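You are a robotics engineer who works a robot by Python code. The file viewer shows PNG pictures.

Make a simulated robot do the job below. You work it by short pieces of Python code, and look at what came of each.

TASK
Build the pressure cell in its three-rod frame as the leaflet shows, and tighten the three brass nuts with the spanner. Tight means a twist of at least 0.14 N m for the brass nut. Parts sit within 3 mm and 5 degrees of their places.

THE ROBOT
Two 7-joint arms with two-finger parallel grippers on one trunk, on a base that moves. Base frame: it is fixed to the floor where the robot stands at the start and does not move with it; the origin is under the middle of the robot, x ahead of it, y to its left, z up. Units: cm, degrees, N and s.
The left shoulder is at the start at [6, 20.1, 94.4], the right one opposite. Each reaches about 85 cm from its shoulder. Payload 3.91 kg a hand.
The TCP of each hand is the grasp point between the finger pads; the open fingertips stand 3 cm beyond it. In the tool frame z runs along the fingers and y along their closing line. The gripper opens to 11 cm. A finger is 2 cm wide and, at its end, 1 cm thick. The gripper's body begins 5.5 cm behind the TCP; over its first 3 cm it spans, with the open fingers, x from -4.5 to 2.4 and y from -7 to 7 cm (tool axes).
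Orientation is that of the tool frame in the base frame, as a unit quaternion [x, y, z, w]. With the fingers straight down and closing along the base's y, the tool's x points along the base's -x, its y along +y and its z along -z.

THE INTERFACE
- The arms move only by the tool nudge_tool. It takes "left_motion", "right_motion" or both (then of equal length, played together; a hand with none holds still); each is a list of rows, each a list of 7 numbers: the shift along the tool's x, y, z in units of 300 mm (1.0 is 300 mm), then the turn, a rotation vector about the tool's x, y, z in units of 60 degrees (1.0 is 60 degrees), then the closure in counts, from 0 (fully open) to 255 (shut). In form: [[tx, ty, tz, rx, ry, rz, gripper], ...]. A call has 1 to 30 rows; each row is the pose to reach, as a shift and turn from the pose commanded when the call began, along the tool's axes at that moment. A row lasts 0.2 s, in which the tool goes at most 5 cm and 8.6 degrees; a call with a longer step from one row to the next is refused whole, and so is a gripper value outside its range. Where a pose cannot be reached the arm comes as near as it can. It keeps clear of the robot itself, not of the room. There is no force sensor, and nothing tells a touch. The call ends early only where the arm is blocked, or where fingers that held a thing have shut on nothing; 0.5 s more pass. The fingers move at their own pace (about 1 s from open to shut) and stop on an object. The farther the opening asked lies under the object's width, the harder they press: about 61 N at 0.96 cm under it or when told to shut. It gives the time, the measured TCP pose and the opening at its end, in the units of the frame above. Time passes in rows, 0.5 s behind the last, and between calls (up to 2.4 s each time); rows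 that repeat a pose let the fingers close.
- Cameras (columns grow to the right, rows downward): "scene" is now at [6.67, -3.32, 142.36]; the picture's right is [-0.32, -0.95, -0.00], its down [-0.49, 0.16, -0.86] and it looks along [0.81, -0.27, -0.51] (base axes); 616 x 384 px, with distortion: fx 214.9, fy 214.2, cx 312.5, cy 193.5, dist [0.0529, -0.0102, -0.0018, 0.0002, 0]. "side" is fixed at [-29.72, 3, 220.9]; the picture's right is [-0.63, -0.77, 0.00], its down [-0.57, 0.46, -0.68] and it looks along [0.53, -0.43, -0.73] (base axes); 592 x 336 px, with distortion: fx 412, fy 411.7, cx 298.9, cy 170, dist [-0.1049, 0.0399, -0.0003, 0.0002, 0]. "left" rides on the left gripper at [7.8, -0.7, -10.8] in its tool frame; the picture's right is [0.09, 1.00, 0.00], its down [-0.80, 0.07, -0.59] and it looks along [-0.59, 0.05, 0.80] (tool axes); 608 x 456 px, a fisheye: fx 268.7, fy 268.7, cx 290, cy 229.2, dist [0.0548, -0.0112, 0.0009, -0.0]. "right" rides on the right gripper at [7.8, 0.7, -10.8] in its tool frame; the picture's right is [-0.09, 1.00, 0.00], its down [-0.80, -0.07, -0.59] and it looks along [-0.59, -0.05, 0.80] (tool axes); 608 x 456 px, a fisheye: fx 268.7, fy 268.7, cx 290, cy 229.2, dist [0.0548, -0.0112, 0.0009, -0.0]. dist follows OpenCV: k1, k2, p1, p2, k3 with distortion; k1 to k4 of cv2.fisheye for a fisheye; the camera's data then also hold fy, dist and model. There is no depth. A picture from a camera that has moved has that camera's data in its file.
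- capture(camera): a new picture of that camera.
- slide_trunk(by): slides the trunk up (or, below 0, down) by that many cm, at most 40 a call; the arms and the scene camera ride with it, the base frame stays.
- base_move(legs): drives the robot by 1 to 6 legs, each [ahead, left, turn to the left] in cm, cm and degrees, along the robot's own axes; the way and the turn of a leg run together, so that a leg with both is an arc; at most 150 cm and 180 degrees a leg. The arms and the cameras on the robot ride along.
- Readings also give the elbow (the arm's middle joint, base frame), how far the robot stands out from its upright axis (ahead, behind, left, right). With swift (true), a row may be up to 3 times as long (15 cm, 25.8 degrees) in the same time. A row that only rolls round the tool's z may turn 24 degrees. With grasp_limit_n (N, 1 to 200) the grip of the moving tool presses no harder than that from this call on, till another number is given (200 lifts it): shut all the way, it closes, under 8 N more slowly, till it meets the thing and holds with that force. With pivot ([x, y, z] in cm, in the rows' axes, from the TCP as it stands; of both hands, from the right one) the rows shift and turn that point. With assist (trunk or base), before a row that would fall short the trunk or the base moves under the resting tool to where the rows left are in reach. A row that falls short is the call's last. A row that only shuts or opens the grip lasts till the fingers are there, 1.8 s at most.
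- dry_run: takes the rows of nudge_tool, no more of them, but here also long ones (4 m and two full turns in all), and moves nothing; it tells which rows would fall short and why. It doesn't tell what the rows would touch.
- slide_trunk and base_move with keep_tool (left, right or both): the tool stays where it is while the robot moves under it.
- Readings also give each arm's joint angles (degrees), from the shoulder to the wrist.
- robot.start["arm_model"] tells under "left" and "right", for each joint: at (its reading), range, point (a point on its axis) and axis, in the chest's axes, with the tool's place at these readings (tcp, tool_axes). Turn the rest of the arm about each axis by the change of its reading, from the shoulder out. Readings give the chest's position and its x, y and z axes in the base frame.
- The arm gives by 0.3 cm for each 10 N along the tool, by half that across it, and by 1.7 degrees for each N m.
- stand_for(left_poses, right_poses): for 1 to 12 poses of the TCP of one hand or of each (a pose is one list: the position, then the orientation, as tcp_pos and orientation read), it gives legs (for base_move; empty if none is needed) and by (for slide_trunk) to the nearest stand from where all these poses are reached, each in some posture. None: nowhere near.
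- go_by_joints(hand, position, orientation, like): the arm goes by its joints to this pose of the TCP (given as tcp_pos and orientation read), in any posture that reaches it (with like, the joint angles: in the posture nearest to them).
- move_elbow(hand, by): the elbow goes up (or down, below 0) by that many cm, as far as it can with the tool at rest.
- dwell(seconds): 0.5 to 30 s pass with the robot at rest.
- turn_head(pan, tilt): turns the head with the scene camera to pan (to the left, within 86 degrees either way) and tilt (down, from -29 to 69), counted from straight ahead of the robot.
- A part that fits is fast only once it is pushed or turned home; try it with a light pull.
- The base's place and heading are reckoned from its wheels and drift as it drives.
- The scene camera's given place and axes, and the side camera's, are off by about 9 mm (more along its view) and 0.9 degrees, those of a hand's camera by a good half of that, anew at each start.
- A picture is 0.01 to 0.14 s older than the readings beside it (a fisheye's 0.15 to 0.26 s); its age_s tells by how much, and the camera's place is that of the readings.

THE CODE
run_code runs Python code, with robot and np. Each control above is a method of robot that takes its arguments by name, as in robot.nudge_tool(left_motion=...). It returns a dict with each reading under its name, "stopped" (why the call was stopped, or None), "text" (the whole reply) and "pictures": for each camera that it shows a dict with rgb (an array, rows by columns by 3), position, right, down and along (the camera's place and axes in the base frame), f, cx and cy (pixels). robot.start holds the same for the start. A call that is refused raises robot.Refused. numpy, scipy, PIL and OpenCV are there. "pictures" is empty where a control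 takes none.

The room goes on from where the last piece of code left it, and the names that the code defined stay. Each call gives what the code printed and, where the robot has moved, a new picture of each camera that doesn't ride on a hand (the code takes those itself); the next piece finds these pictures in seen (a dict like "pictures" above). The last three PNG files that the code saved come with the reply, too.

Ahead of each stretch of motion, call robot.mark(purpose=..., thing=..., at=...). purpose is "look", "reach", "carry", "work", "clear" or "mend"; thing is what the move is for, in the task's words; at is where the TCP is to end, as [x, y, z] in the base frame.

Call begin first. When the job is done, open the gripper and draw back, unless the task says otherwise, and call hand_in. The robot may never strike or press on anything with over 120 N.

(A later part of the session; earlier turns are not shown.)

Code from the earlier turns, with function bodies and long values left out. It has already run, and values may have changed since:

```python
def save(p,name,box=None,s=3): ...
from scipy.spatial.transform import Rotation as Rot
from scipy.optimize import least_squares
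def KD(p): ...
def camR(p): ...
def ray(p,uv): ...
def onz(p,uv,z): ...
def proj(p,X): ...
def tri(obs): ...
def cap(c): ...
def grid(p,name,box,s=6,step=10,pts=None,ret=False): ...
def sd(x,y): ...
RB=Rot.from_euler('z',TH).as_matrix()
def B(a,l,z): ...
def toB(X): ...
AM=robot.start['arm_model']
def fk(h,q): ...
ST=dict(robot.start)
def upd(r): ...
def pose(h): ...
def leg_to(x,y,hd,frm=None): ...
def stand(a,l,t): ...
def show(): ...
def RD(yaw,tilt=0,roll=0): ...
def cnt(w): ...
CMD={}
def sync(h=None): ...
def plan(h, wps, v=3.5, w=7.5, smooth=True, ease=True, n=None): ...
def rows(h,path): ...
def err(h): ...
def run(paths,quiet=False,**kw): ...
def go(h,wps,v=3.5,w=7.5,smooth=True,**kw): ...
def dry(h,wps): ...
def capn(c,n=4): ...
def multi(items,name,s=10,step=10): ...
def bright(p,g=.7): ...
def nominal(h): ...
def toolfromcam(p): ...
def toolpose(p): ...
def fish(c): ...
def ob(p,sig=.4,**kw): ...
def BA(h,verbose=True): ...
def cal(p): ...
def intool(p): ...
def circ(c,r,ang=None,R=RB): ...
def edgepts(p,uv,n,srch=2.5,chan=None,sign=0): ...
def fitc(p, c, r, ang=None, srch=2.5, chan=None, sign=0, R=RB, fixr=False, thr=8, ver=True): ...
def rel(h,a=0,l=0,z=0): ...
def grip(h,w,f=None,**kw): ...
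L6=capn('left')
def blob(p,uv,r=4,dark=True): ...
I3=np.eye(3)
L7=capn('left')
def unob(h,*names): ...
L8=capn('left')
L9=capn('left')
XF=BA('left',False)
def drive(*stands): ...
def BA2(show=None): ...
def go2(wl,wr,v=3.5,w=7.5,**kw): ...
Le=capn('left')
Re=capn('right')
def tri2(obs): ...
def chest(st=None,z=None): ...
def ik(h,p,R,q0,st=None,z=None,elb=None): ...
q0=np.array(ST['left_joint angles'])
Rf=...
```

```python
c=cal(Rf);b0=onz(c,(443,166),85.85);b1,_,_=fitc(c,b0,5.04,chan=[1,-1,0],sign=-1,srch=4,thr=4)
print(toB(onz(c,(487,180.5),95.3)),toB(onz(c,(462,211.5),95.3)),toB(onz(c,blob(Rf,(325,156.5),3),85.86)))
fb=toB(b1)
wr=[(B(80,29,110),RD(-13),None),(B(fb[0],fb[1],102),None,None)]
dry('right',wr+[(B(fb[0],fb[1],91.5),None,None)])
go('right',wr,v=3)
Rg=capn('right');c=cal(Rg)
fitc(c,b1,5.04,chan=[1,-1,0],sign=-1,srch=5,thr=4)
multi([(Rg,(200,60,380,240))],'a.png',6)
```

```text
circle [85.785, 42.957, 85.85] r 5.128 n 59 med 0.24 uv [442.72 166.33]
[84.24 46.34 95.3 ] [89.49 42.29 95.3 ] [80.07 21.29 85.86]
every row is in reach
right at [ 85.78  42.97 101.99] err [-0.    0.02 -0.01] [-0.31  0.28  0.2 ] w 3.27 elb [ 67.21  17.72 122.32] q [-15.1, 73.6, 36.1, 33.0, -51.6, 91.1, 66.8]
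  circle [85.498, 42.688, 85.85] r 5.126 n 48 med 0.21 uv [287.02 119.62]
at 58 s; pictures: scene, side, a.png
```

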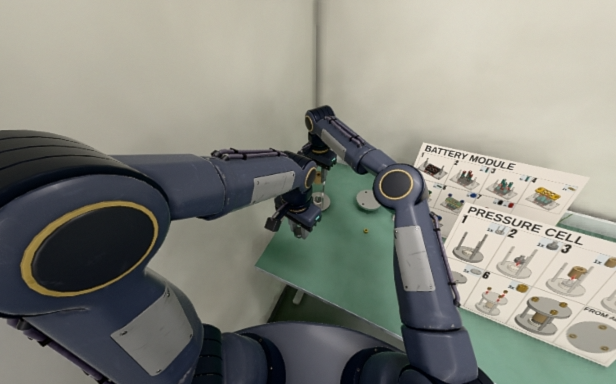

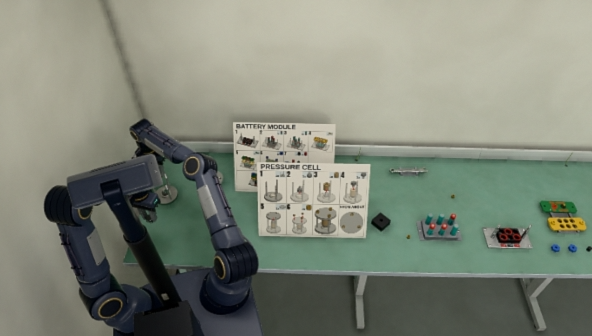

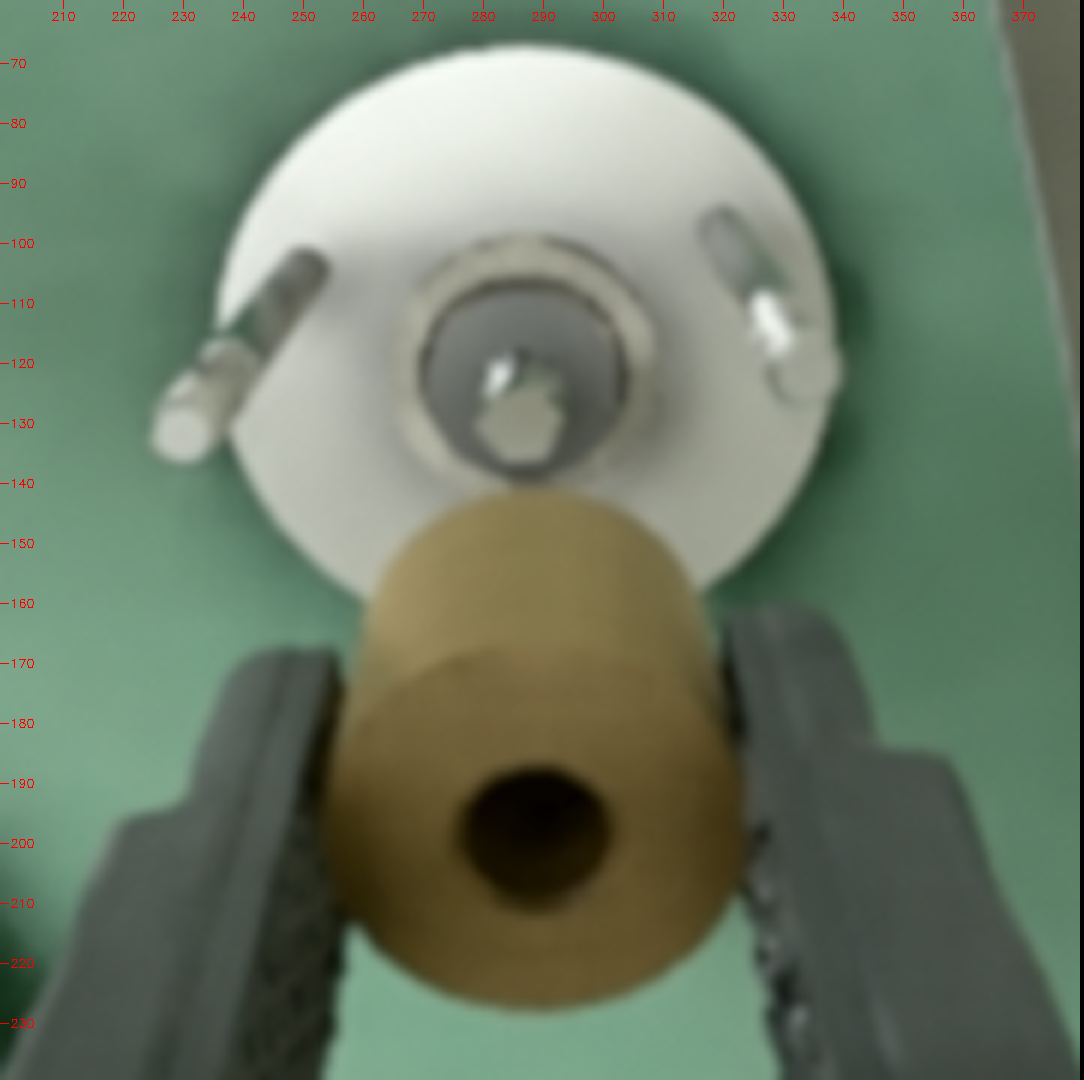

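```python
def lin(p):
    q=dict(p);q['rgb']=255*(p['rgb']/255.)**2.2;return q
for nm,p,cen in (('L9',L9,XF['base']),('L7',L7,XF['base']),('Rg',Rg,B(85.5,42.7,85.85))):
    print(nm)
    for f in (lambda x:x,lin):
        for ch in ([1,0,0],[1,-1,0]): fitc(f(cal(p)),cen,5.04,chan=ch,sign=-1,thr=3)
fitc(cal(Rg),B(85.5,42.7,89.55),.57,chan=[1,1,1],sign=-1)
go('right',[(B(85.55,42.68,97),None,None),(B(85.55,42.68,94.6),None,None)],v=2)
Rh=capn('right');c=cal(Rh)
fitc(c,B(85.5,42.7,85.85),5.04,chan=[1,0,0],sign=-1,srch=5,thr=4)
multi([(Rh,(180,70,400,250))],'a.png',6)
```

```text
L9
  circle [85.597, 43.866, 85.829] r 5.058 n 55 med 0.1 uv [291.52 137.83]
  circle [85.602, 43.874, 85.829] r 5.084 n 54 med 0.18 uv [291.6  137.87]
  circle [85.598, 43.867, 85.829] r 5.028 n 55 med 0.1 uv [291.53 137.84]
  circle [85.588, 43.856, 85.829] r 4.965 n 53 med 0.1 uv [291.41 137.76]
L7
  circle [85.507, 43.826, 85.829] r 5.047 n 45 med 0.1 uv [292.19 178.42]
  circle [85.515, 43.833, 85.829] r 5.068 n 45 med 0.11 uv [292.31 178.52]
  circle [85.505, 43.82, 85.829] r 5.026 n 44 med 0.09 uv [292.11 178.41]
  circle [85.494, 43.817, 85.829] r 4.978 n 40 med 0.13 uv [292.04 178.28]
Rg
  circle [85.508, 42.676, 85.85] r 5.081 n 51 med 0.1 uv [286.94 119.75]
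  circle [85.5, 42.69, 85.85] r 5.124 n 47 med 0.2 uv [287.05 119.64]
  circle [85.503, 42.668, 85.85] r 5.039 n 52 med 0.09 uv [286.84 119.74]
  circle [85.519, 42.675, 85.85] r 4.931 n 43 med 0.27 uv [286.96 119.86]
  circle [85.55, 42.677, 89.55] r 0.559 n 53 med 0.2 uv [286.23 130.46]
right at [85.43 42.65 94.57] err [-0.12 -0.03 -0.03] [-0.31  0.28  0.04] w 3.27 elb [ 68.86  16.64 119.66] q [-10.6, 77.0, 36.4, 41.1, -54.4, 82.2, 70.5]
  circle [85.602, 42.692, 85.85] r 5.1 n 38 med 0.1 uv [290.88 146.67]
at 60 s; pictures: scene, side, a.png
```

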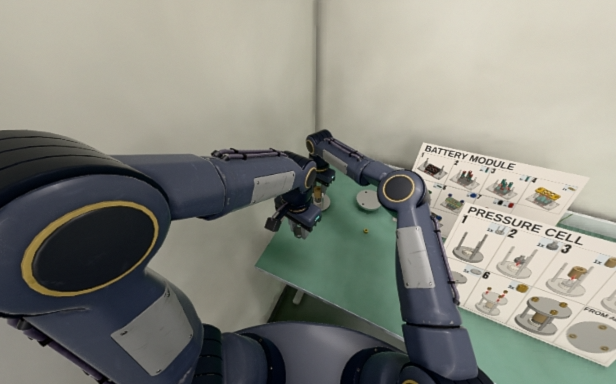

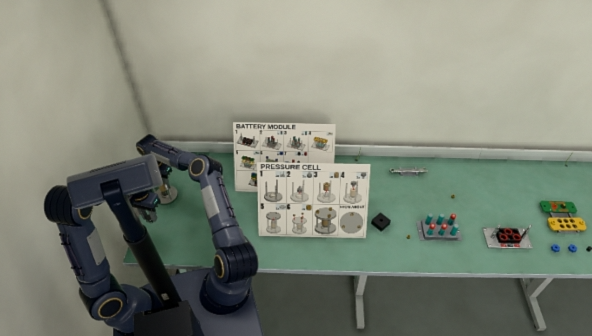

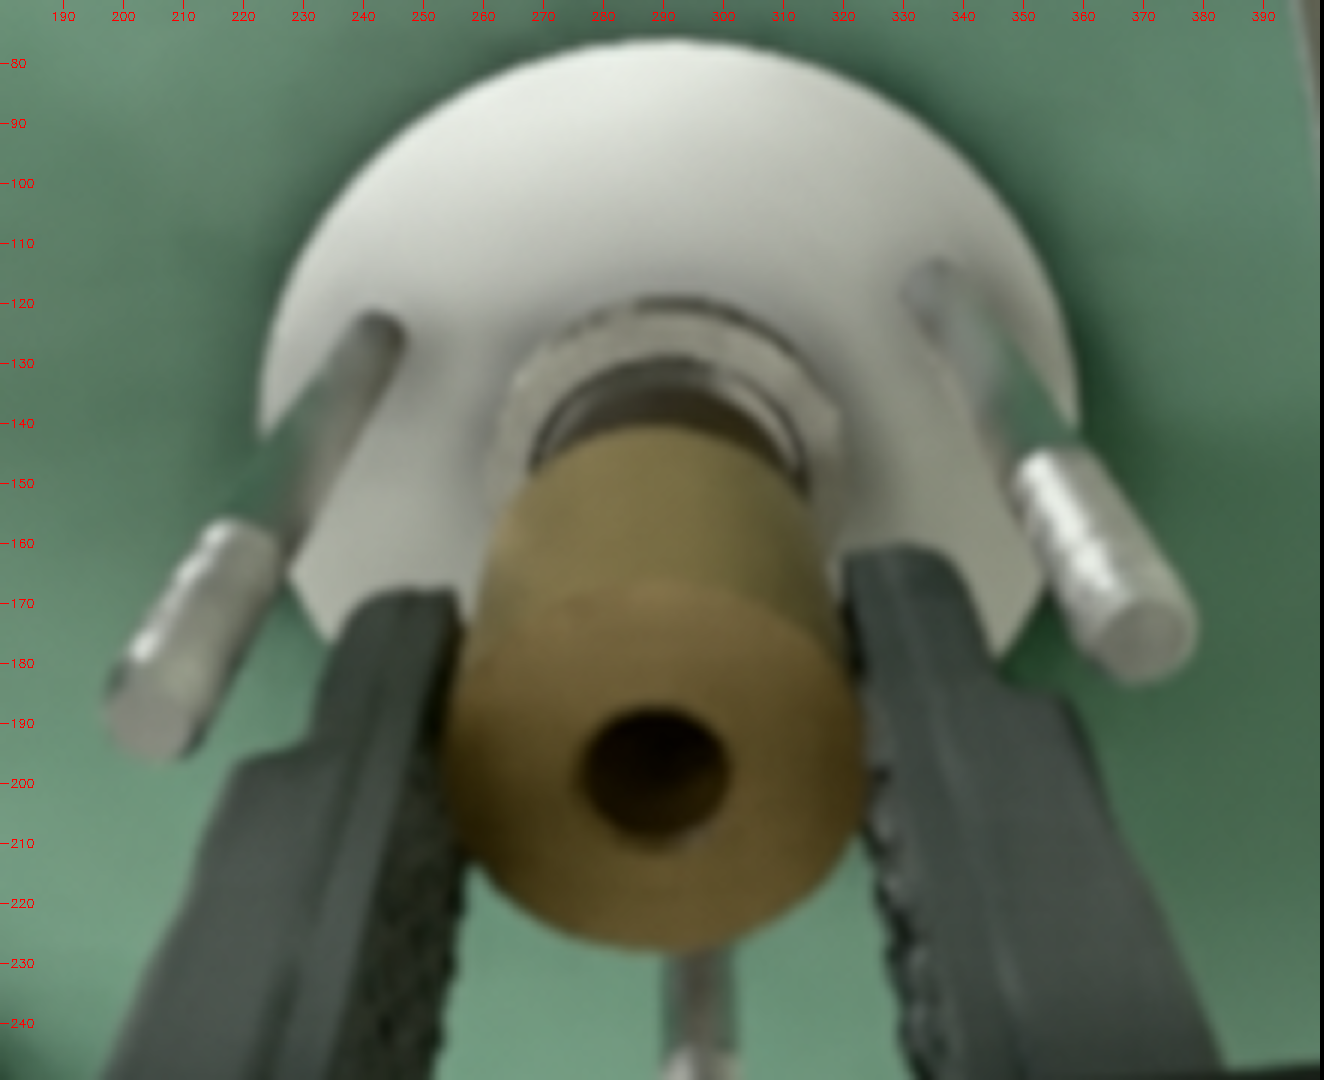

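```python
LUM=[.3,.59,.11]
def fit3(p,c,r,ang=None,chan=[1,0,0],sign=-1,R=RB,srch=3,thr=3):
    q=lin(p);c=np.array(c,float)
    for i in range(3):
        c,rr,e=fitc(q,c,r,ang,srch if i==0 else 1.5,chan,sign,R,thr=thr,ver=False);c=q['position']+(c-q['position'])*r/rr
    return c
for p in (Rg,Rh):
  t,R=toolpose(p);print('tcp',toB(t))
  for ch in ([1,0,0],LUM):
    for r_ in (5.0,5.027):
        b=fit3(cal(p),B(85.55,42.7,85.85),r_,chan=ch);print(toB(b),'pin in tool',(b+[0,0,3.7]-t)@R)
for p in (Re,Rf,Rh):
  for ch in ([1,0,0],LUM):
    c_=fit3(intool(p),[0,0,.85],1.7,ang=list(range(-70,70,4))+list(range(110,250,4)),chan=ch,sign=0,R=I3,thr=1);print('cyl top',c_)
  for z in (4.3,4.45): fitc(lin(intool(p)),[0,0,z],1.7,ang=range(-65,66,4),R=I3,fixr=True,chan=LUM,thr=1)
```

```text
tcp [ 85.76  43.01 101.98]
[85.46 42.69 86.04] pin in tool [ 0.17 -0.31 12.24]
[85.49 42.67 85.91] pin in tool [ 0.13 -0.31 12.38]
[85.45 42.69 86.07] pin in tool [ 0.17 -0.31 12.22]
[85.48 42.68 85.92] pin in tool [ 0.14 -0.31 12.36]
tcp [85.48 42.69 94.66]
[85.51 42.72 86.11] pin in tool [-0.05  0.07  4.85]
[85.55 42.71 86.01] pin in tool [-0.08  0.06  4.95]
[85.51 42.72 86.13] pin in tool [-0.05  0.07  4.83]
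[85.55 42.71 86.02] pin in tool [-0.08  0.06  4.93]
cyl top [0.13 0.02 0.66]
cyl top [0.12 0.01 0.69]
  circle [0.099, -0.014, 4.3] r 1.7 n 33 med 0.11 uv [288.81 168.54]
  circle [0.053, -0.021, 4.45] r 1.7 n 33 med 0.12 uv [288.78 168.22]
cyl top [0.09 0.01 0.73]
cyl top [0.1  0.01 0.72]
  circle [0.11, -0.028, 4.3] r 1.7 n 30 med 0.13 uv [288.54 168.39]
  circle [0.066, -0.037, 4.45] r 1.7 n 30 med 0.12 uv [288.48 168.03]
cyl top [0.11 0.01 0.71]
cyl top [0.13 0.02 0.66]
  circle [0.095, -0.014, 4.3] r 1.7 n 30 med 0.19 uv [288.81 168.6 ]
  circle [0.046, -0.018, 4.45] r 1.7 n 30 med 0.18 uv [288.84 168.32]
at 60 s; pictures: none, as the robot has not moved
```

```python
def trel(h,x=0,y=0,z=0): return CMD[h][0]+CMD[h][1]@np.array([x,y,z],float)
FC=B(85.5,42.7,86.08)
def frame_in_tool(p,dz=0,ang=None):
    t,R=toolpose(p);b=fit3(cal(p),FC,5.0,ang=ang,srch=5);v=(b+[0,0,dz]-t)@R;print('frame',toB(b),'tcp',toB(t),'in tool',v.round(3).tolist());return v
go('right',[(trel('right',-.15,.08,.15),None,None),(trel('right',-.15,.08,.4),None,None)],v=.2)
Ri=capn('right');frame_in_tool(Ri,3.7)
```

```text
right at [85.62 42.82 94.23] err [-0.09  0.1   0.03] [-0.19  0.31  0.2 ] w 3.27 elb [ 68.91  16.93 119.23] q [-10.8, 77.6, 36.2, 40.3, -54.4, 82.1, 70.1]
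frame [85.45 42.77 85.98] tcp [85.64 42.83 94.24] in tool [0.138, -0.073, 4.56]
at 61 s; pictures: scene, side
```

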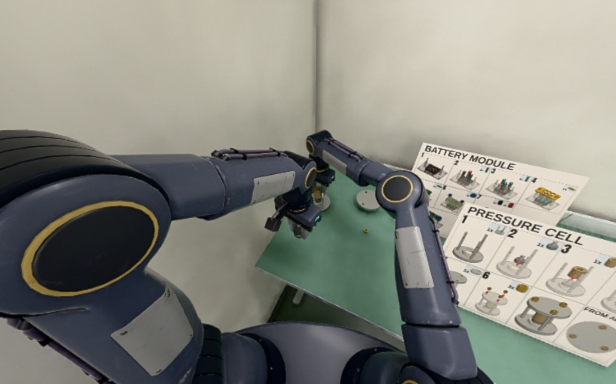

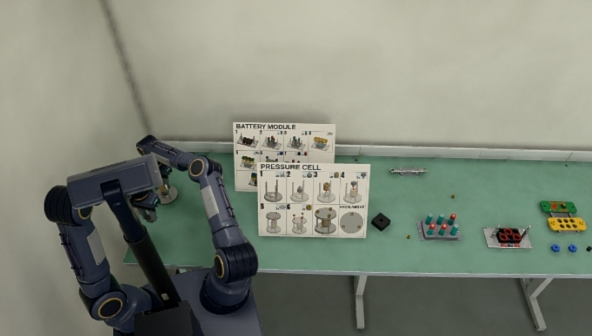

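```python
go('right',[(trel('right',.02,-.05,.1),None,None),(trel('right',.02,-.05,.75),None,None)],v=.2)
Rj=capn('right');frame_in_tool(Rj,3.7)
multi([(Ri,(240,110,340,240)),(Rj,(240,110,340,240))],'a.png',6)
```

```text
right at [85.68 42.73 93.47] err [-0.    0.05  0.02] [-0.31  0.28  0.04] w 3.27 elb [ 68.64  16.93 119.16] q [-10.4, 78.0, 35.9, 40.8, -54.5, 81.2, 70.3]
frame [85.56 42.73 86.05] tcp [85.69 42.72 93.49] in tool [0.107, 0.004, 3.739]
at 62 s; pictures: scene, side, a.png
```

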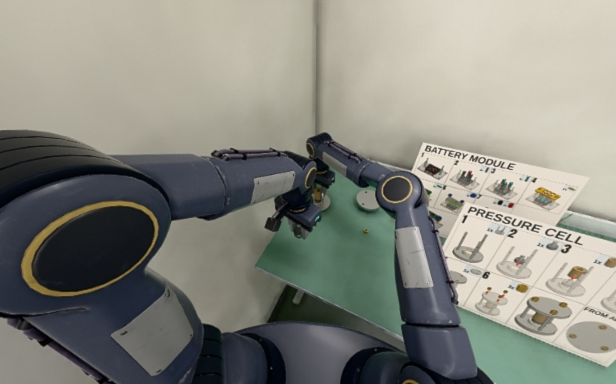

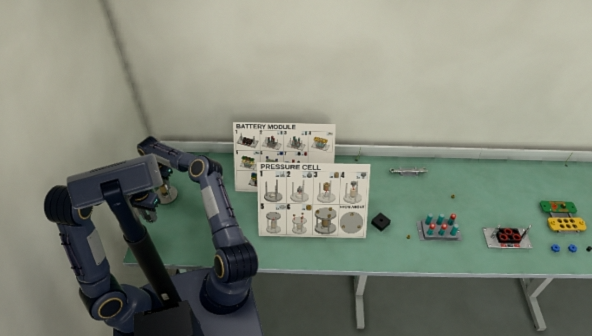

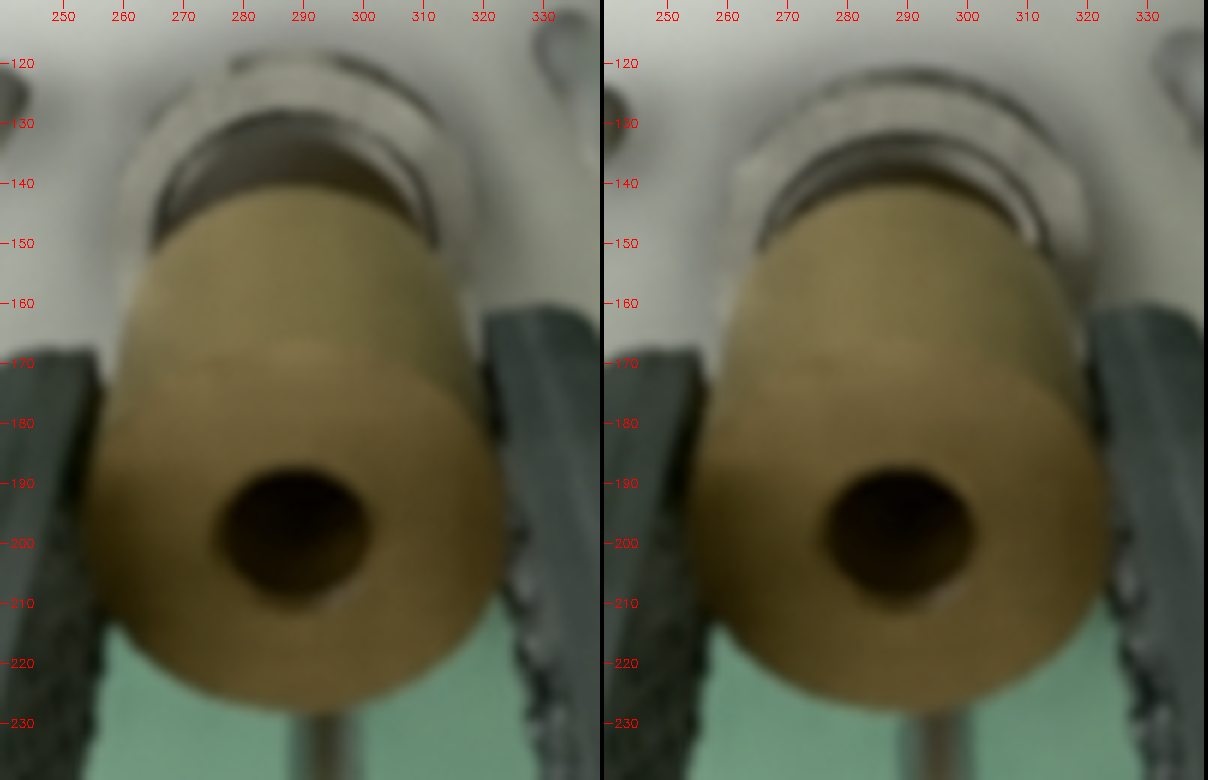

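```python
go('right',[(trel('right',0,0,1.85),None,None)],v=.45)
Rk=capn('right');frame_in_tool(Rk,0)
multi([(Rj,(240,110,340,240)),(Rk,(240,110,340,240))],'a.png',6)
```

```text
right at [85.56 42.78 92.25] err [-0.12  0.1   0.65] [-0.03  0.11  0.2 ] w 3.27 elb [ 69.06  16.81 118.73] q [-10.1, 79.0, 35.4, 40.9, -54.5, 79.8, 70.3]
frame [85.49 42.83 86.06] tcp [85.59 42.79 92.31] in tool [0.09, 0.029, 6.256]
at 64 s; pictures: scene, side, a.png
```

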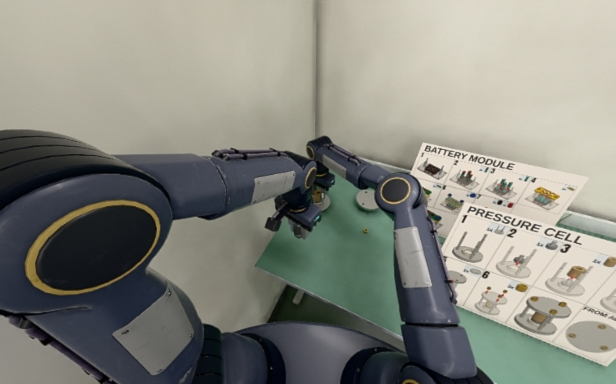

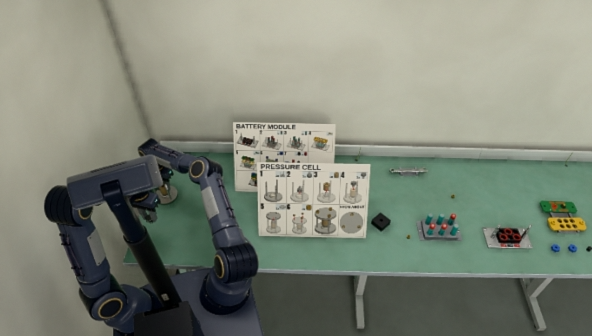

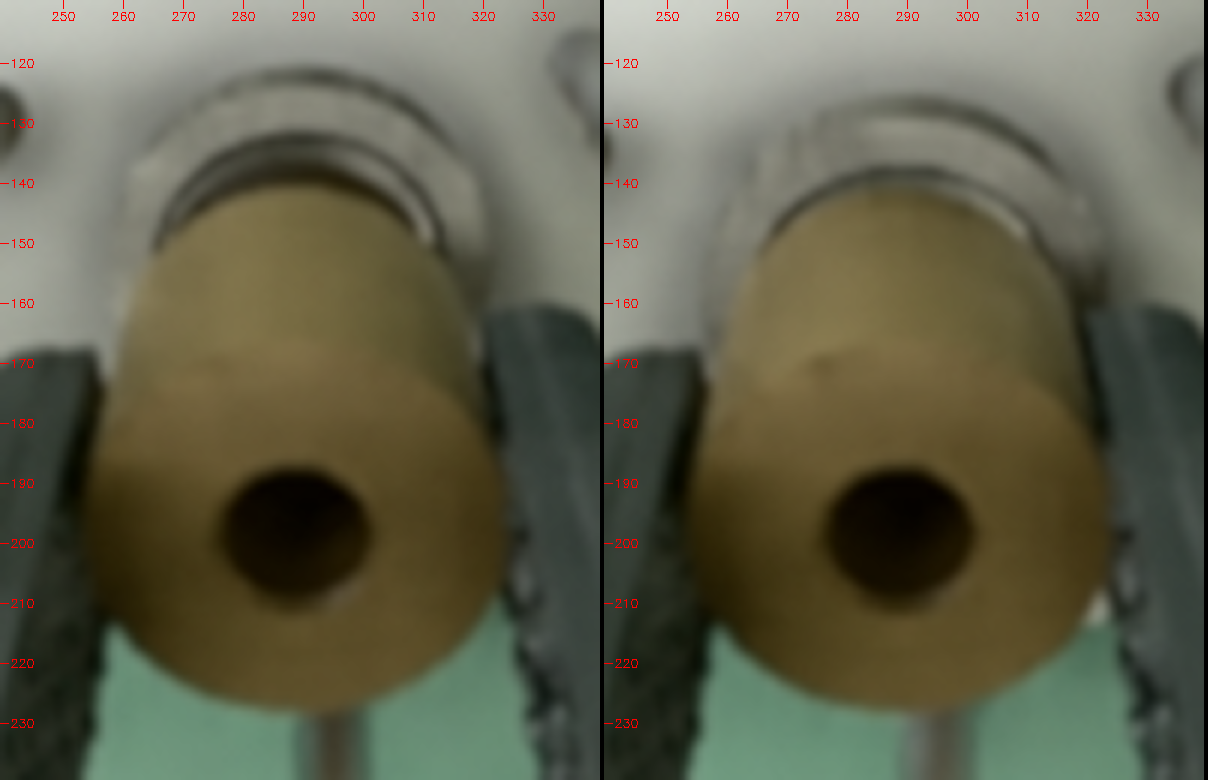

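```python
it=intool(L6)
for z in (3.5,3.6,3.7,3.8,4.7,4.8): print(z,proj(it,np.array([-.08+1.5,0,z])))
print(proj(it,np.array([-.08,0,1.8])),proj(it,np.array([-.08,0,1.7])))
col=lin(L6)['rgb'][162:182,291:295].mean(1);print(np.c_[np.arange(162,182),col].round(1))
for p in (L6,L7,L8,L9):
    t,R=toolpose(p);b=fit3(cal(p),XF['base'],5.0);print(toB(b),(b-t)@R)
Lf=capn('left');save(Lf,'a.png',(250,180,450,300),5)
Cb=capn('scene');save(Cb,'b.png',(290,170,360,230),12)
```

```text
3.5 [294.7  176.88]
3.6 [294.67 176.16]
3.7 [294.64 175.45]
3.8 [294.61 174.74]
4.7 [294.34 168.71]
4.8 [294.32 168.08]
[292.51 214.21] [292.53 215.19]
[[162.  122.5 111.4  88. ]
 [163.   99.1  90.1  71.1]
 [164.   64.9  59.3  46.7]
 [165.   49.3  45.5  35.7]
 [166.   47.7  45.9  36.2]
 [167.   39.5  41.3  31.8]
 [168.   16.4  21.8  14.5]
 [169.    6.4  12.7   7.2]
 [170.    4.6  12.3   6.5]
 [171.    4.3  12.9   6.9]
 [172.    4.3  12.9   6.7]
 [173.    4.2  12.8   6.9]
 [174.    4.5  12.5   6.9]
 [175.    5.1  11.6   7. ]
 [176.    6.1  10.    7. ]
 [177.    6.6   8.6   6.8]
 [178.    6.8   7.6   6.6]
 [179.    6.5   7.1   6.3]
 [180.    5.5   6.    5.3]
 [181.    4.7   5.1   4.5]]
[85.67 43.76 85.94] [-0.19 -0.1  15.6 ]
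[85.46 43.83 85.91] [0.04 0.01 6.2 ]
[85.55 43.83 86.13] [-0.01  0.01  5.22]
[85.55 43.87 85.98] [ 0.06  0.05 15.76]
at 64 s; pictures: a.png, b.png
```

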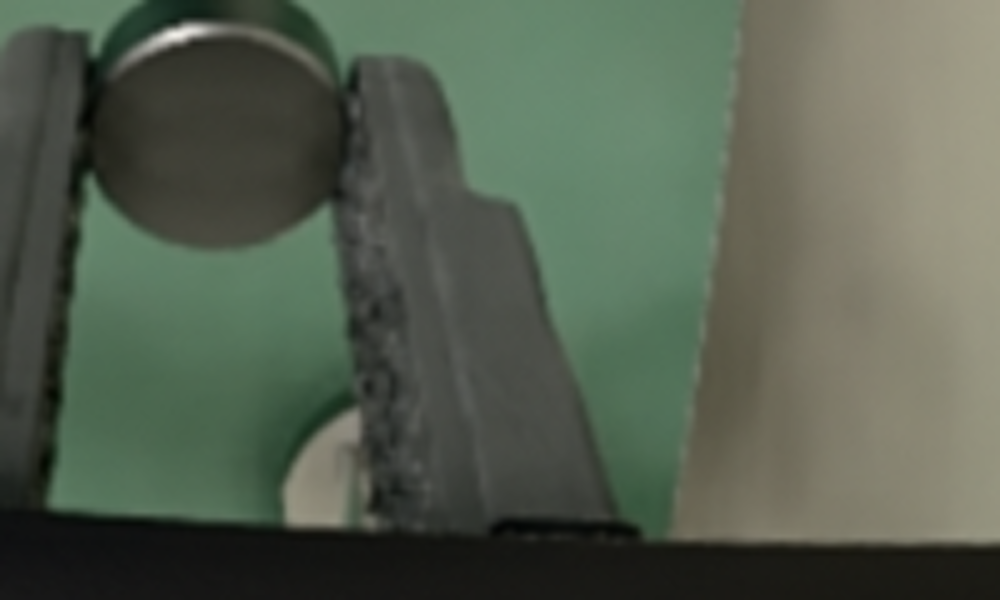

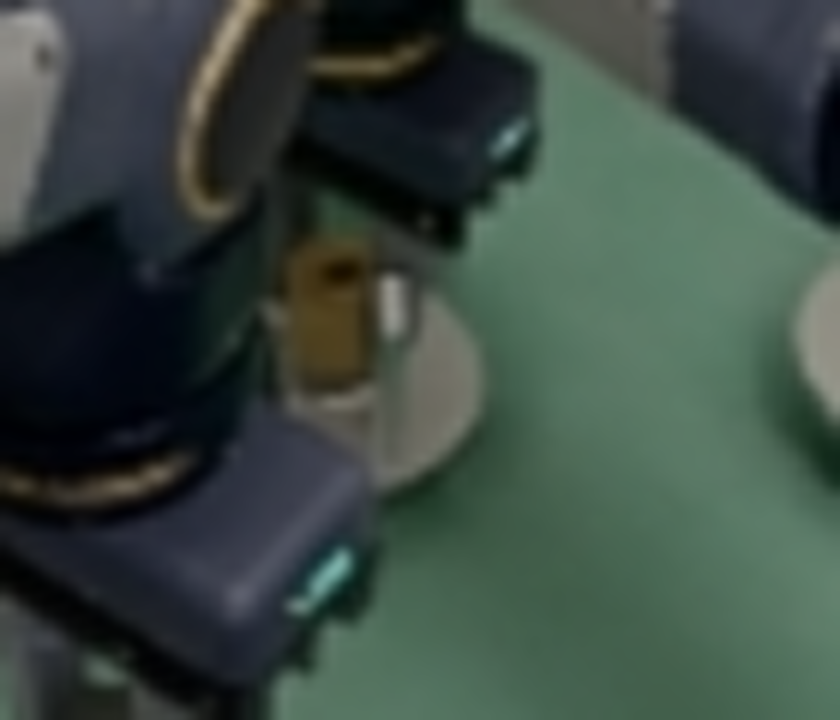

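```python
robot.mark(purpose='clear',thing='cylinder',at=B(66,12,110).tolist())
p=rel('right',z=.55);R=CMD['right'][1]
run({'right':[(p,R,0),(p,R,4.5),(p,R,4.5)]})
Rl=capn('right')
go('right',[(rel('right',z=8),None,None),(B(82,36,106),None,None),(B(64,10,110),RD(10),None)],v=3)
robot.mark(purpose='carry',thing='upper piston',at=B(85.5,42.7,95).tolist())
go('left',[(B(78,44,105),RD(-13),None),(B(85.5,42.75,103),None,None)],v=3)
Lg=capn('left');frame_in_tool(Lg,5.6)
multi([(Rl,(220,80,360,240)),(bright(Lg,.85),(220,80,360,240))],'a.png',6)
```

```text
right at [85.63 42.81 92.14] err [-0.05  0.13 -0.01] [0.06 0.25 0.2 ] w 4.47 elb [ 69.05  16.76 118.46] q [-10.0, 78.9, 35.2, 41.3, -54.4, 79.6, 70.5]
right at [ 64.08   9.92 110.03] err [ 0.08 -0.08  0.03] [0.16 0.46 0.24] w 4.47 elb [ 40.39  -6.19 142.65] q [48.4, -4.8, 57.1, 119.5, -16.8, 67.4, 23.8]
left at [ 85.41  42.95 102.86] err [-0.09  0.2  -0.14] [ 0.22  0.06 -0.16] w 2.9 elb [ 54.56  40.59 128.88] q [-31.2, 65.8, -31.4, 43.7, 9.1, 80.1, -17.8]
frame [85.5  42.94 85.9 ] tcp [ 85.43  42.91 102.83] in tool [-0.093, 0.009, 11.33]
at 72 s; pictures: scene, side, a.png
```

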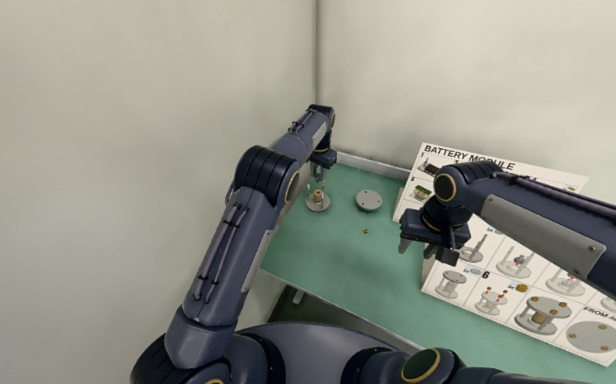

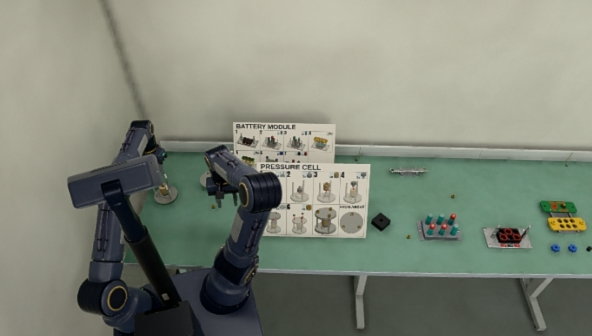

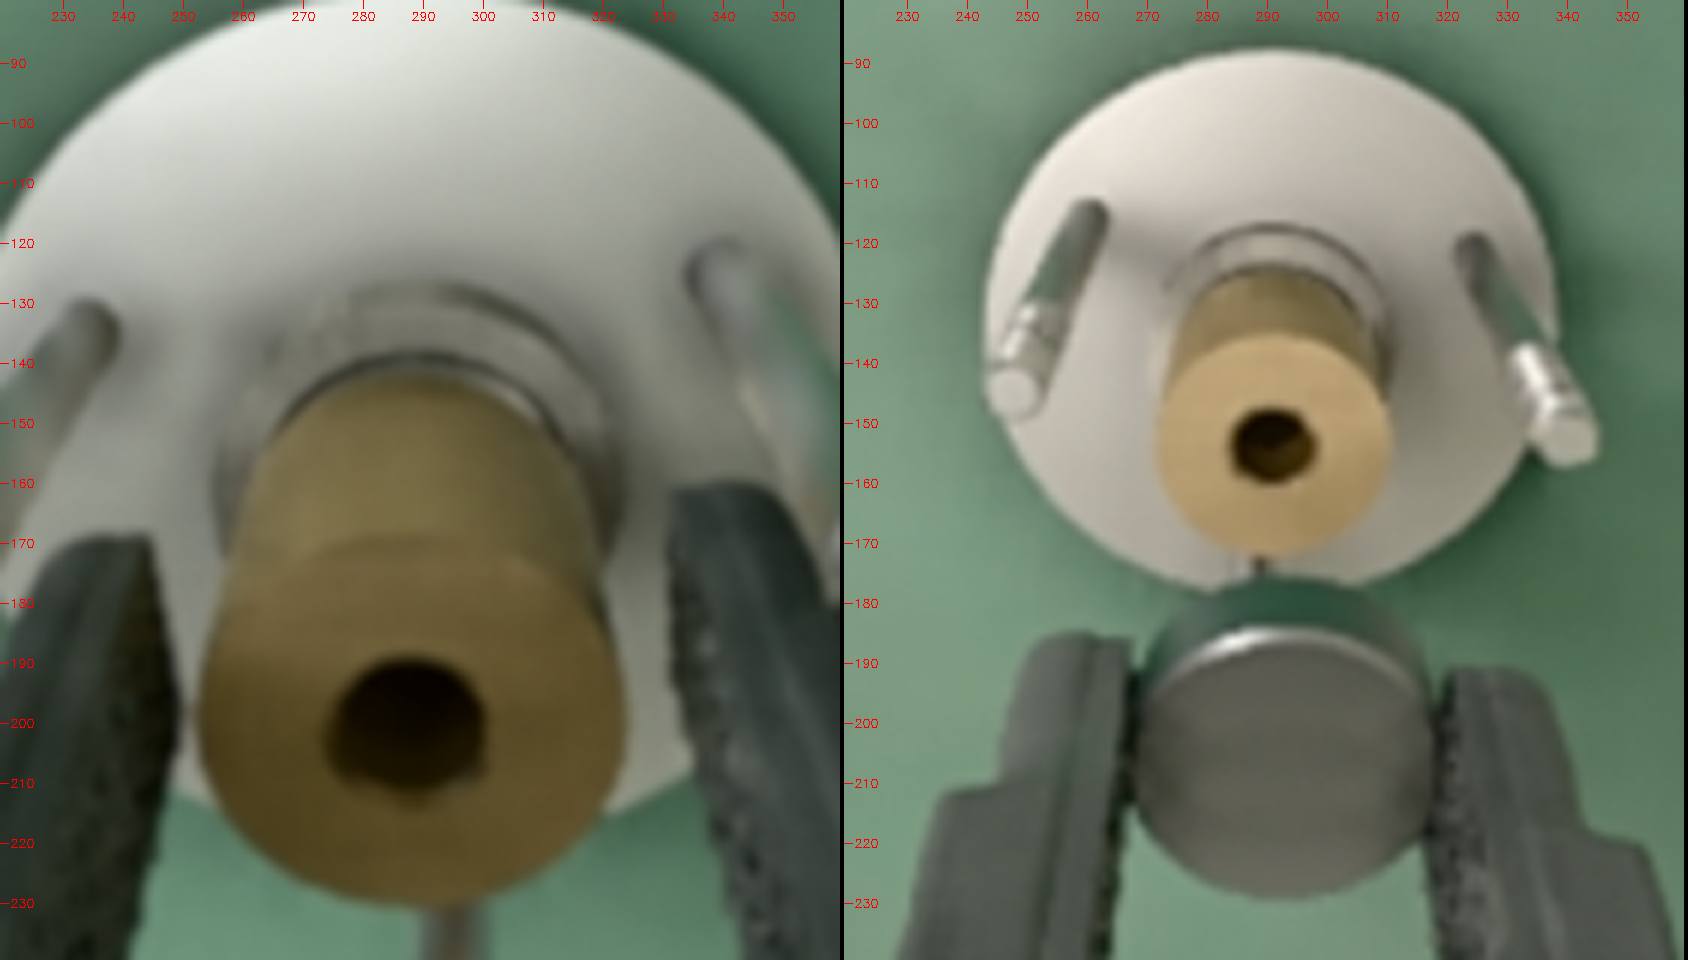

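```python
def cyl_in_tool(p,ang=None):
    t,R=toolpose(p);b=fit3(cal(p),FC,5.0,srch=5)
    c_,r_,e=fitc(lin(cal(p)),b+[0,0,5.55],1.7,ang=ang,chan=[1,0,-1],sign=-1,thr=2,srch=3,ver=False);c2,r2,e=fitc(lin(cal(p)),c_,1.7,ang=ang,chan=LUM,thr=2,srch=1.5,ver=False,fixr=True)
    print('frame',toB(b),'cyl',toB(c_),round(r_,3),toB(c2),'in tool',((c_-t)@R).round(3).tolist(),((c2-t)@R).round(3).tolist())
cyl_in_tool(Lg);print(toB(fit3(cal(Lg),B(85.5,42.9,91.5),1.7,chan=LUM,sign=0)))
fitc(lin(cal(Lg)),B(85.5,42.9,91.45),.62,chan=LUM,sign=1)
for p in (Le,Lg):
    print('head top',fit3(intool(p),[.1,0,2.1],1.5,ang=range(90,270,4),chan=[1,0,0],sign=0,R=I3,thr=1))
    for z in (2.1,): fitc(lin(intool(p)),[.1,0,z],1.5,R=I3,thr=1)
    for z in (3.2,3.3): fitc(lin(intool(p)),[.1,0,z],1.5,ang=range(-65,66,4),R=I3,fixr=True,chan=LUM,thr=1)
go('left',[(rel('left',.2,0,-3),None,None),(rel('left',.2,0,-5.4),None,None)],v=1.8)
Lh=capn('left');frame_in_tool(Lh,5.55);cyl_in_tool(Lh,range(95,245,4))
multi([(bright(Lh,.85),(220,90,370,240))],'a.png',6)
Cb=capn('scene');save(Cb,'b.png',(290,160,350,220),12)
```

```text
frame [85.5  42.94 85.9 ] cyl [85.51 42.9  91.45] 1.704 [85.51 42.91 91.45] in tool [-0.117, -0.028, 11.379] [-0.112, -0.02, 11.38]
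[85.49 42.91 91.5 ]
  circle [85.469, 42.905, 91.45] r 0.647 n 60 med 0.21 uv [290.85 153.9 ]
head top [-0.4   0.08  2.85]
  circle [0.082, 0.025, 2.1] r 1.427 n 55 med 0.11 uv [293.18 208.95]
  circle [0.146, 0.023, 3.2] r 1.5 n 33 med 0.11 uv [293.   198.32]
  circle [0.103, 0.03, 3.3] r 1.5 n 32 med 0.2 uv [293.04 198.12]
head top [-0.45  0.07  2.86]
  circle [0.138, 0.017, 2.1] r 1.51 n 48 med 0.12 uv [293.13 208.1 ]
  circle [0.168, 0.006, 3.2] r 1.5 n 28 med 0.18 uv [292.76 197.97]
  circle [0.124, 0.006, 3.3] r 1.5 n 27 med 0.18 uv [292.67 197.78]
left at [85.67 42.69 97.35] err [-0.03 -0.06 -0.25] [ 0.22  0.06 -0.06] w 2.9 elb [ 55.6   40.37 127.02] q [-30.0, 69.1, -30.4, 47.1, 9.3, 73.3, -18.0]
frame [85.55 42.76 85.62] tcp [85.62 42.74 97.38] in tool [0.051, -0.013, 6.21]
frame [85.55 42.76 85.62] cyl [85.74 42.72 91.17] 1.859 [85.57 42.74 91.17] in tool [-0.142, -0.016, 6.21] [0.032, -0.035, 6.21]
at 73 s; pictures: scene, side, a.png, b.png
```

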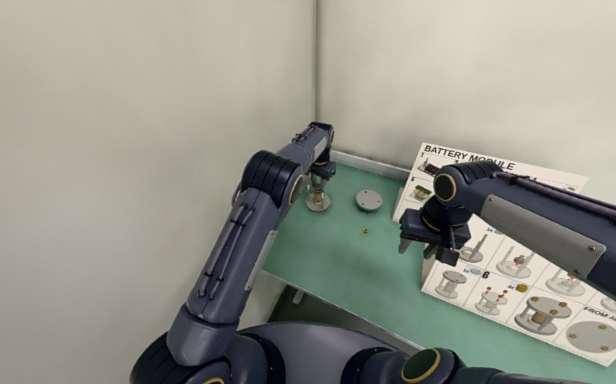

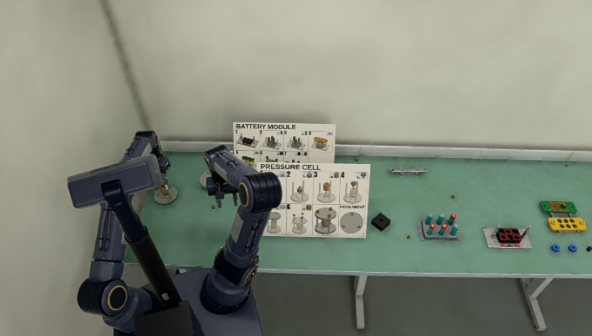

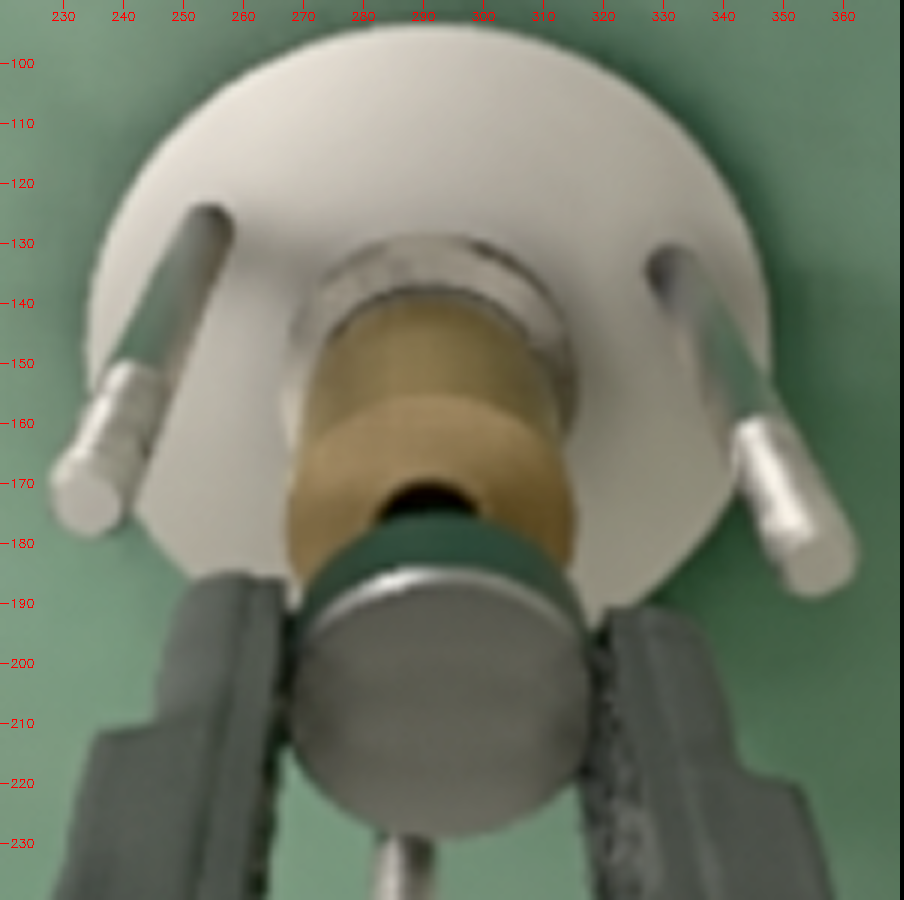

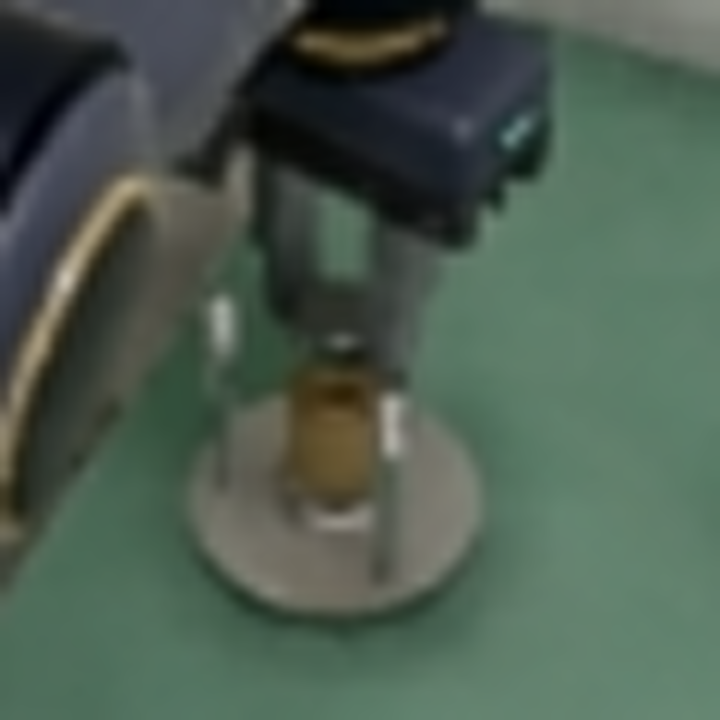

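```python
go('left',[(trel('left',-.04,-.04,.5),None,None),(trel('left',-.04,-.04,1.3),None,None)],v=.3)
Li=capn('left');frame_in_tool(Li,5.55);cyl_in_tool(Li,range(95,245,4))
multi([(bright(Lh,.85),(250,120,340,240)),(bright(Li,.85),(250,120,340,240))],'a.png',6)
```

```text
left at [85.69 42.69 96.25] err [-0.04 -0.01 -0.05] [ 0.22  0.06 -0.06] w 2.9 elb [ 56.05  40.27 126.38] q [-29.8, 70.0, -30.1, 47.6, 9.3, 71.8, -17.9]
frame [85.58 42.78 85.99] tcp [85.71 42.66 96.26] in tool [0.14, 0.076, 4.725]
frame [85.58 42.78 85.99] cyl [85.54 42.89 91.54] 1.685 [85.52 42.74 91.54] in tool [0.204, 0.174, 4.725] [0.184, 0.024, 4.724]
at 75 s; pictures: scene, side, a.png
```

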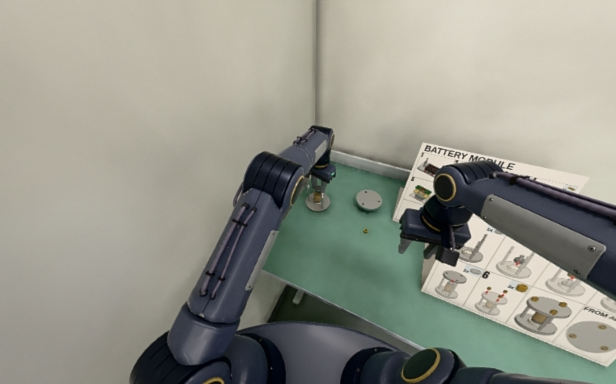

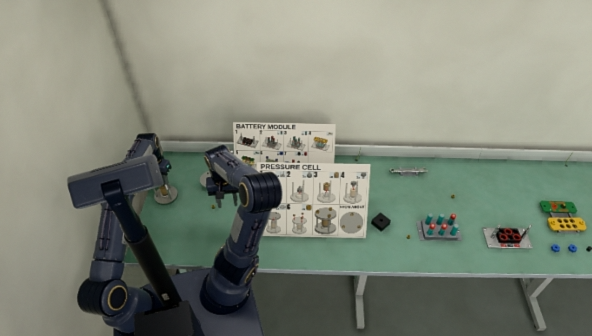

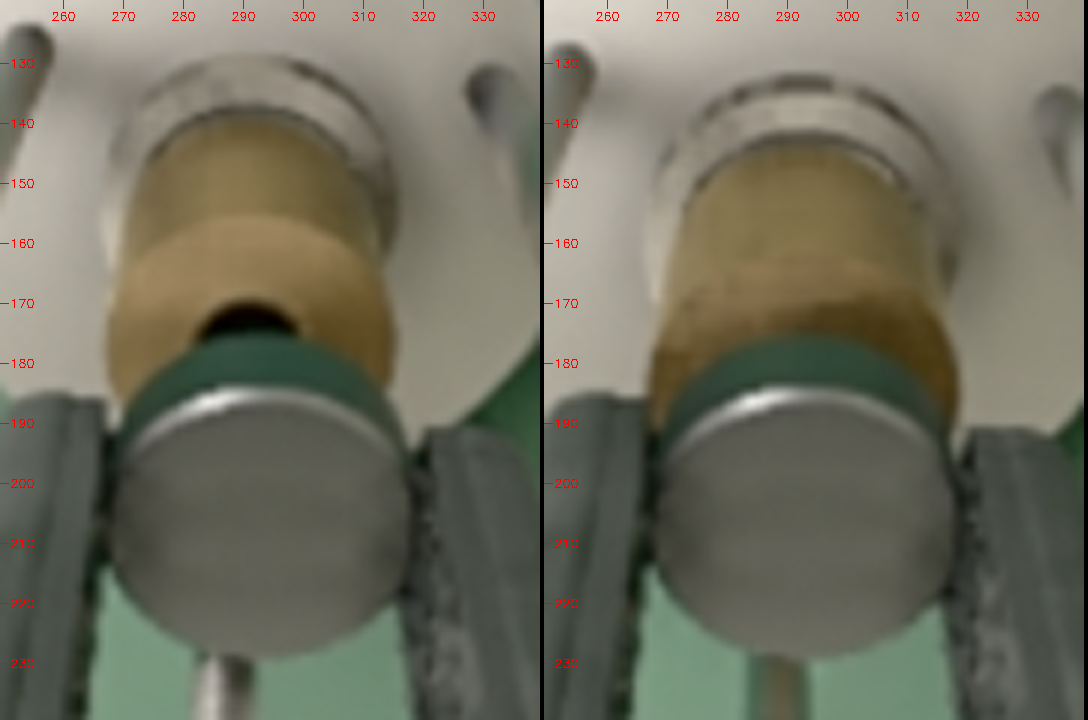

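```python
go('left',[(trel('left',0.02,0.02,.7),None,None)],v=.3)
if err('left')[0][2]<.15:
    go('left',[(trel('left',0,0,1.05),None,None)],v=.35)
Lj=capn('left');frame_in_tool(Lj,5.55)
multi([(bright(Li,.85),(250,120,340,240)),(bright(Lj,.85),(250,120,340,240))],'a.png',6)
```

```text
left at [85.61 42.72 95.5 ] err [-0.11 -0.01 -0.1 ] [ 0.22  0.06 -0.16] w 2.9 elb [ 56.14  39.94 126.35] q [-29.5, 70.4, -30.0, 48.0, 9.3, 70.9, -18.0]
left at [85.69 42.55 95.01] err [-0.02 -0.18  0.46] [ 0.25 -0.06 -0.06] w 2.9 elb [ 55.92  40.29 126.1 ] q [-29.3, 70.8, -29.8, 48.3, 9.3, 70.0, -18.0]
frame [85.65 42.72 86.  ] tcp [85.75 42.66 94.96] in tool [0.12, 0.025, 3.411]
at 77 s; pictures: scene, side, a.png
```

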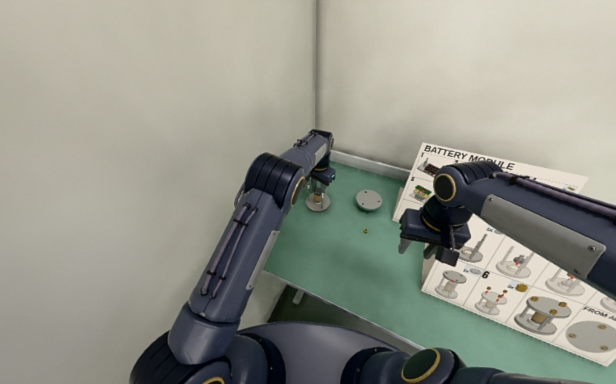

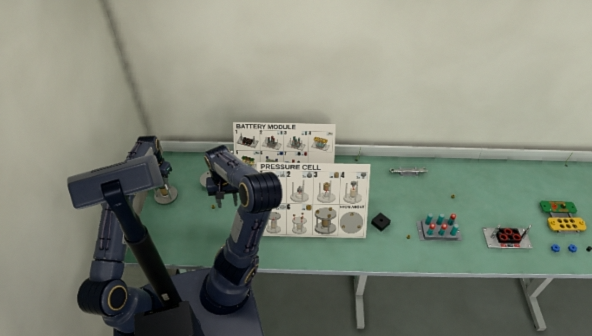

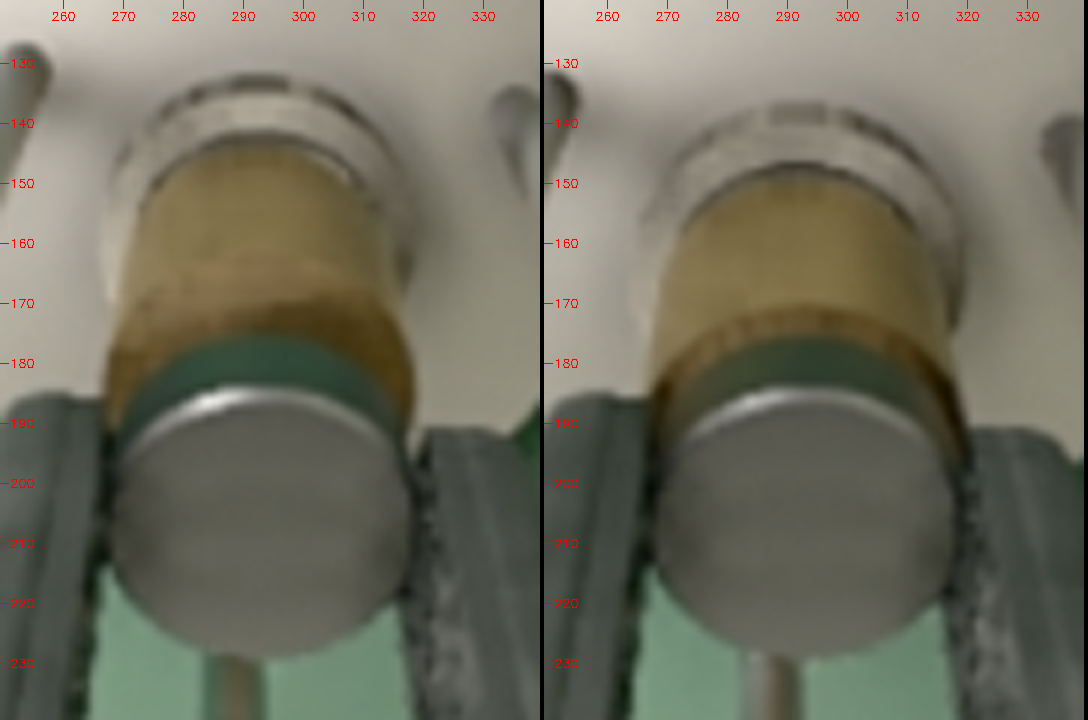

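```python
robot.mark(purpose='clear',thing='upper piston',at=B(63,39,104).tolist())
p=rel('left',z=.45);R=CMD['left'][1]
run({'left':[(p,R,0),(p,R,4.2),(p,R,4.2)]})
go('left',[(rel('left',z=6.5),None,None)],v=3)
Lk=capn('left')
robot.mark(purpose='reach',thing='top plate',at=B(92.9,23.7,90.3).tolist())
wr=[(B(80,19,106),RD(30),9),(B(92.9,23.7,98),RD(34.7),11)]
dry('right',wr+[(B(92.9,23.7,90),None,None)])
go2([(B(76,42,104),None,None),(B(62,38.5,104),RD(-13),3.5)],wr,v=3)
Rm=capn('right')
multi([(bright(Lk,.85),(220,80,360,240)),(Rm,(180,70,400,240))],'a.png',5)
```

```text
left at [85.66 42.83 94.85] err [-0.06  0.1  -0.15] [ 0.08  0.14 -0.06] w 4.2 elb [ 56.29  40.18 126.31] q [-29.4, 70.6, -29.8, 48.7, 9.3, 69.8, -18.0]
left at [ 85.49  42.73 101.39] err [-0.23  0.   -0.11] [ 0.08  0.14 -0.06] w 4.2 elb [ 54.9   40.08 128.58] q [-31.2, 66.8, -31.8, 44.6, 9.8, 78.2, -18.0]
every row is in reach
left at [ 61.79  38.66 103.78] err [-0.21  0.16 -0.22] [-0.08 -0.14  0.04] w 3.6 elb [ 36.23  40.67 142.42] q [-59.3, 31.2, -39.1, 108.5, 0.9, 54.3, -8.9]
right at [92.91 23.84 98.11] err [0.01 0.14 0.11] [-0.07  0.09  0.08] w 10.86 elb [ 70.51   1.65 122.23] q [12.7, 63.3, 43.9, 54.0, -58.3, 83.5, 10.0]
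at 83 s; pictures: scene, side, a.png
```

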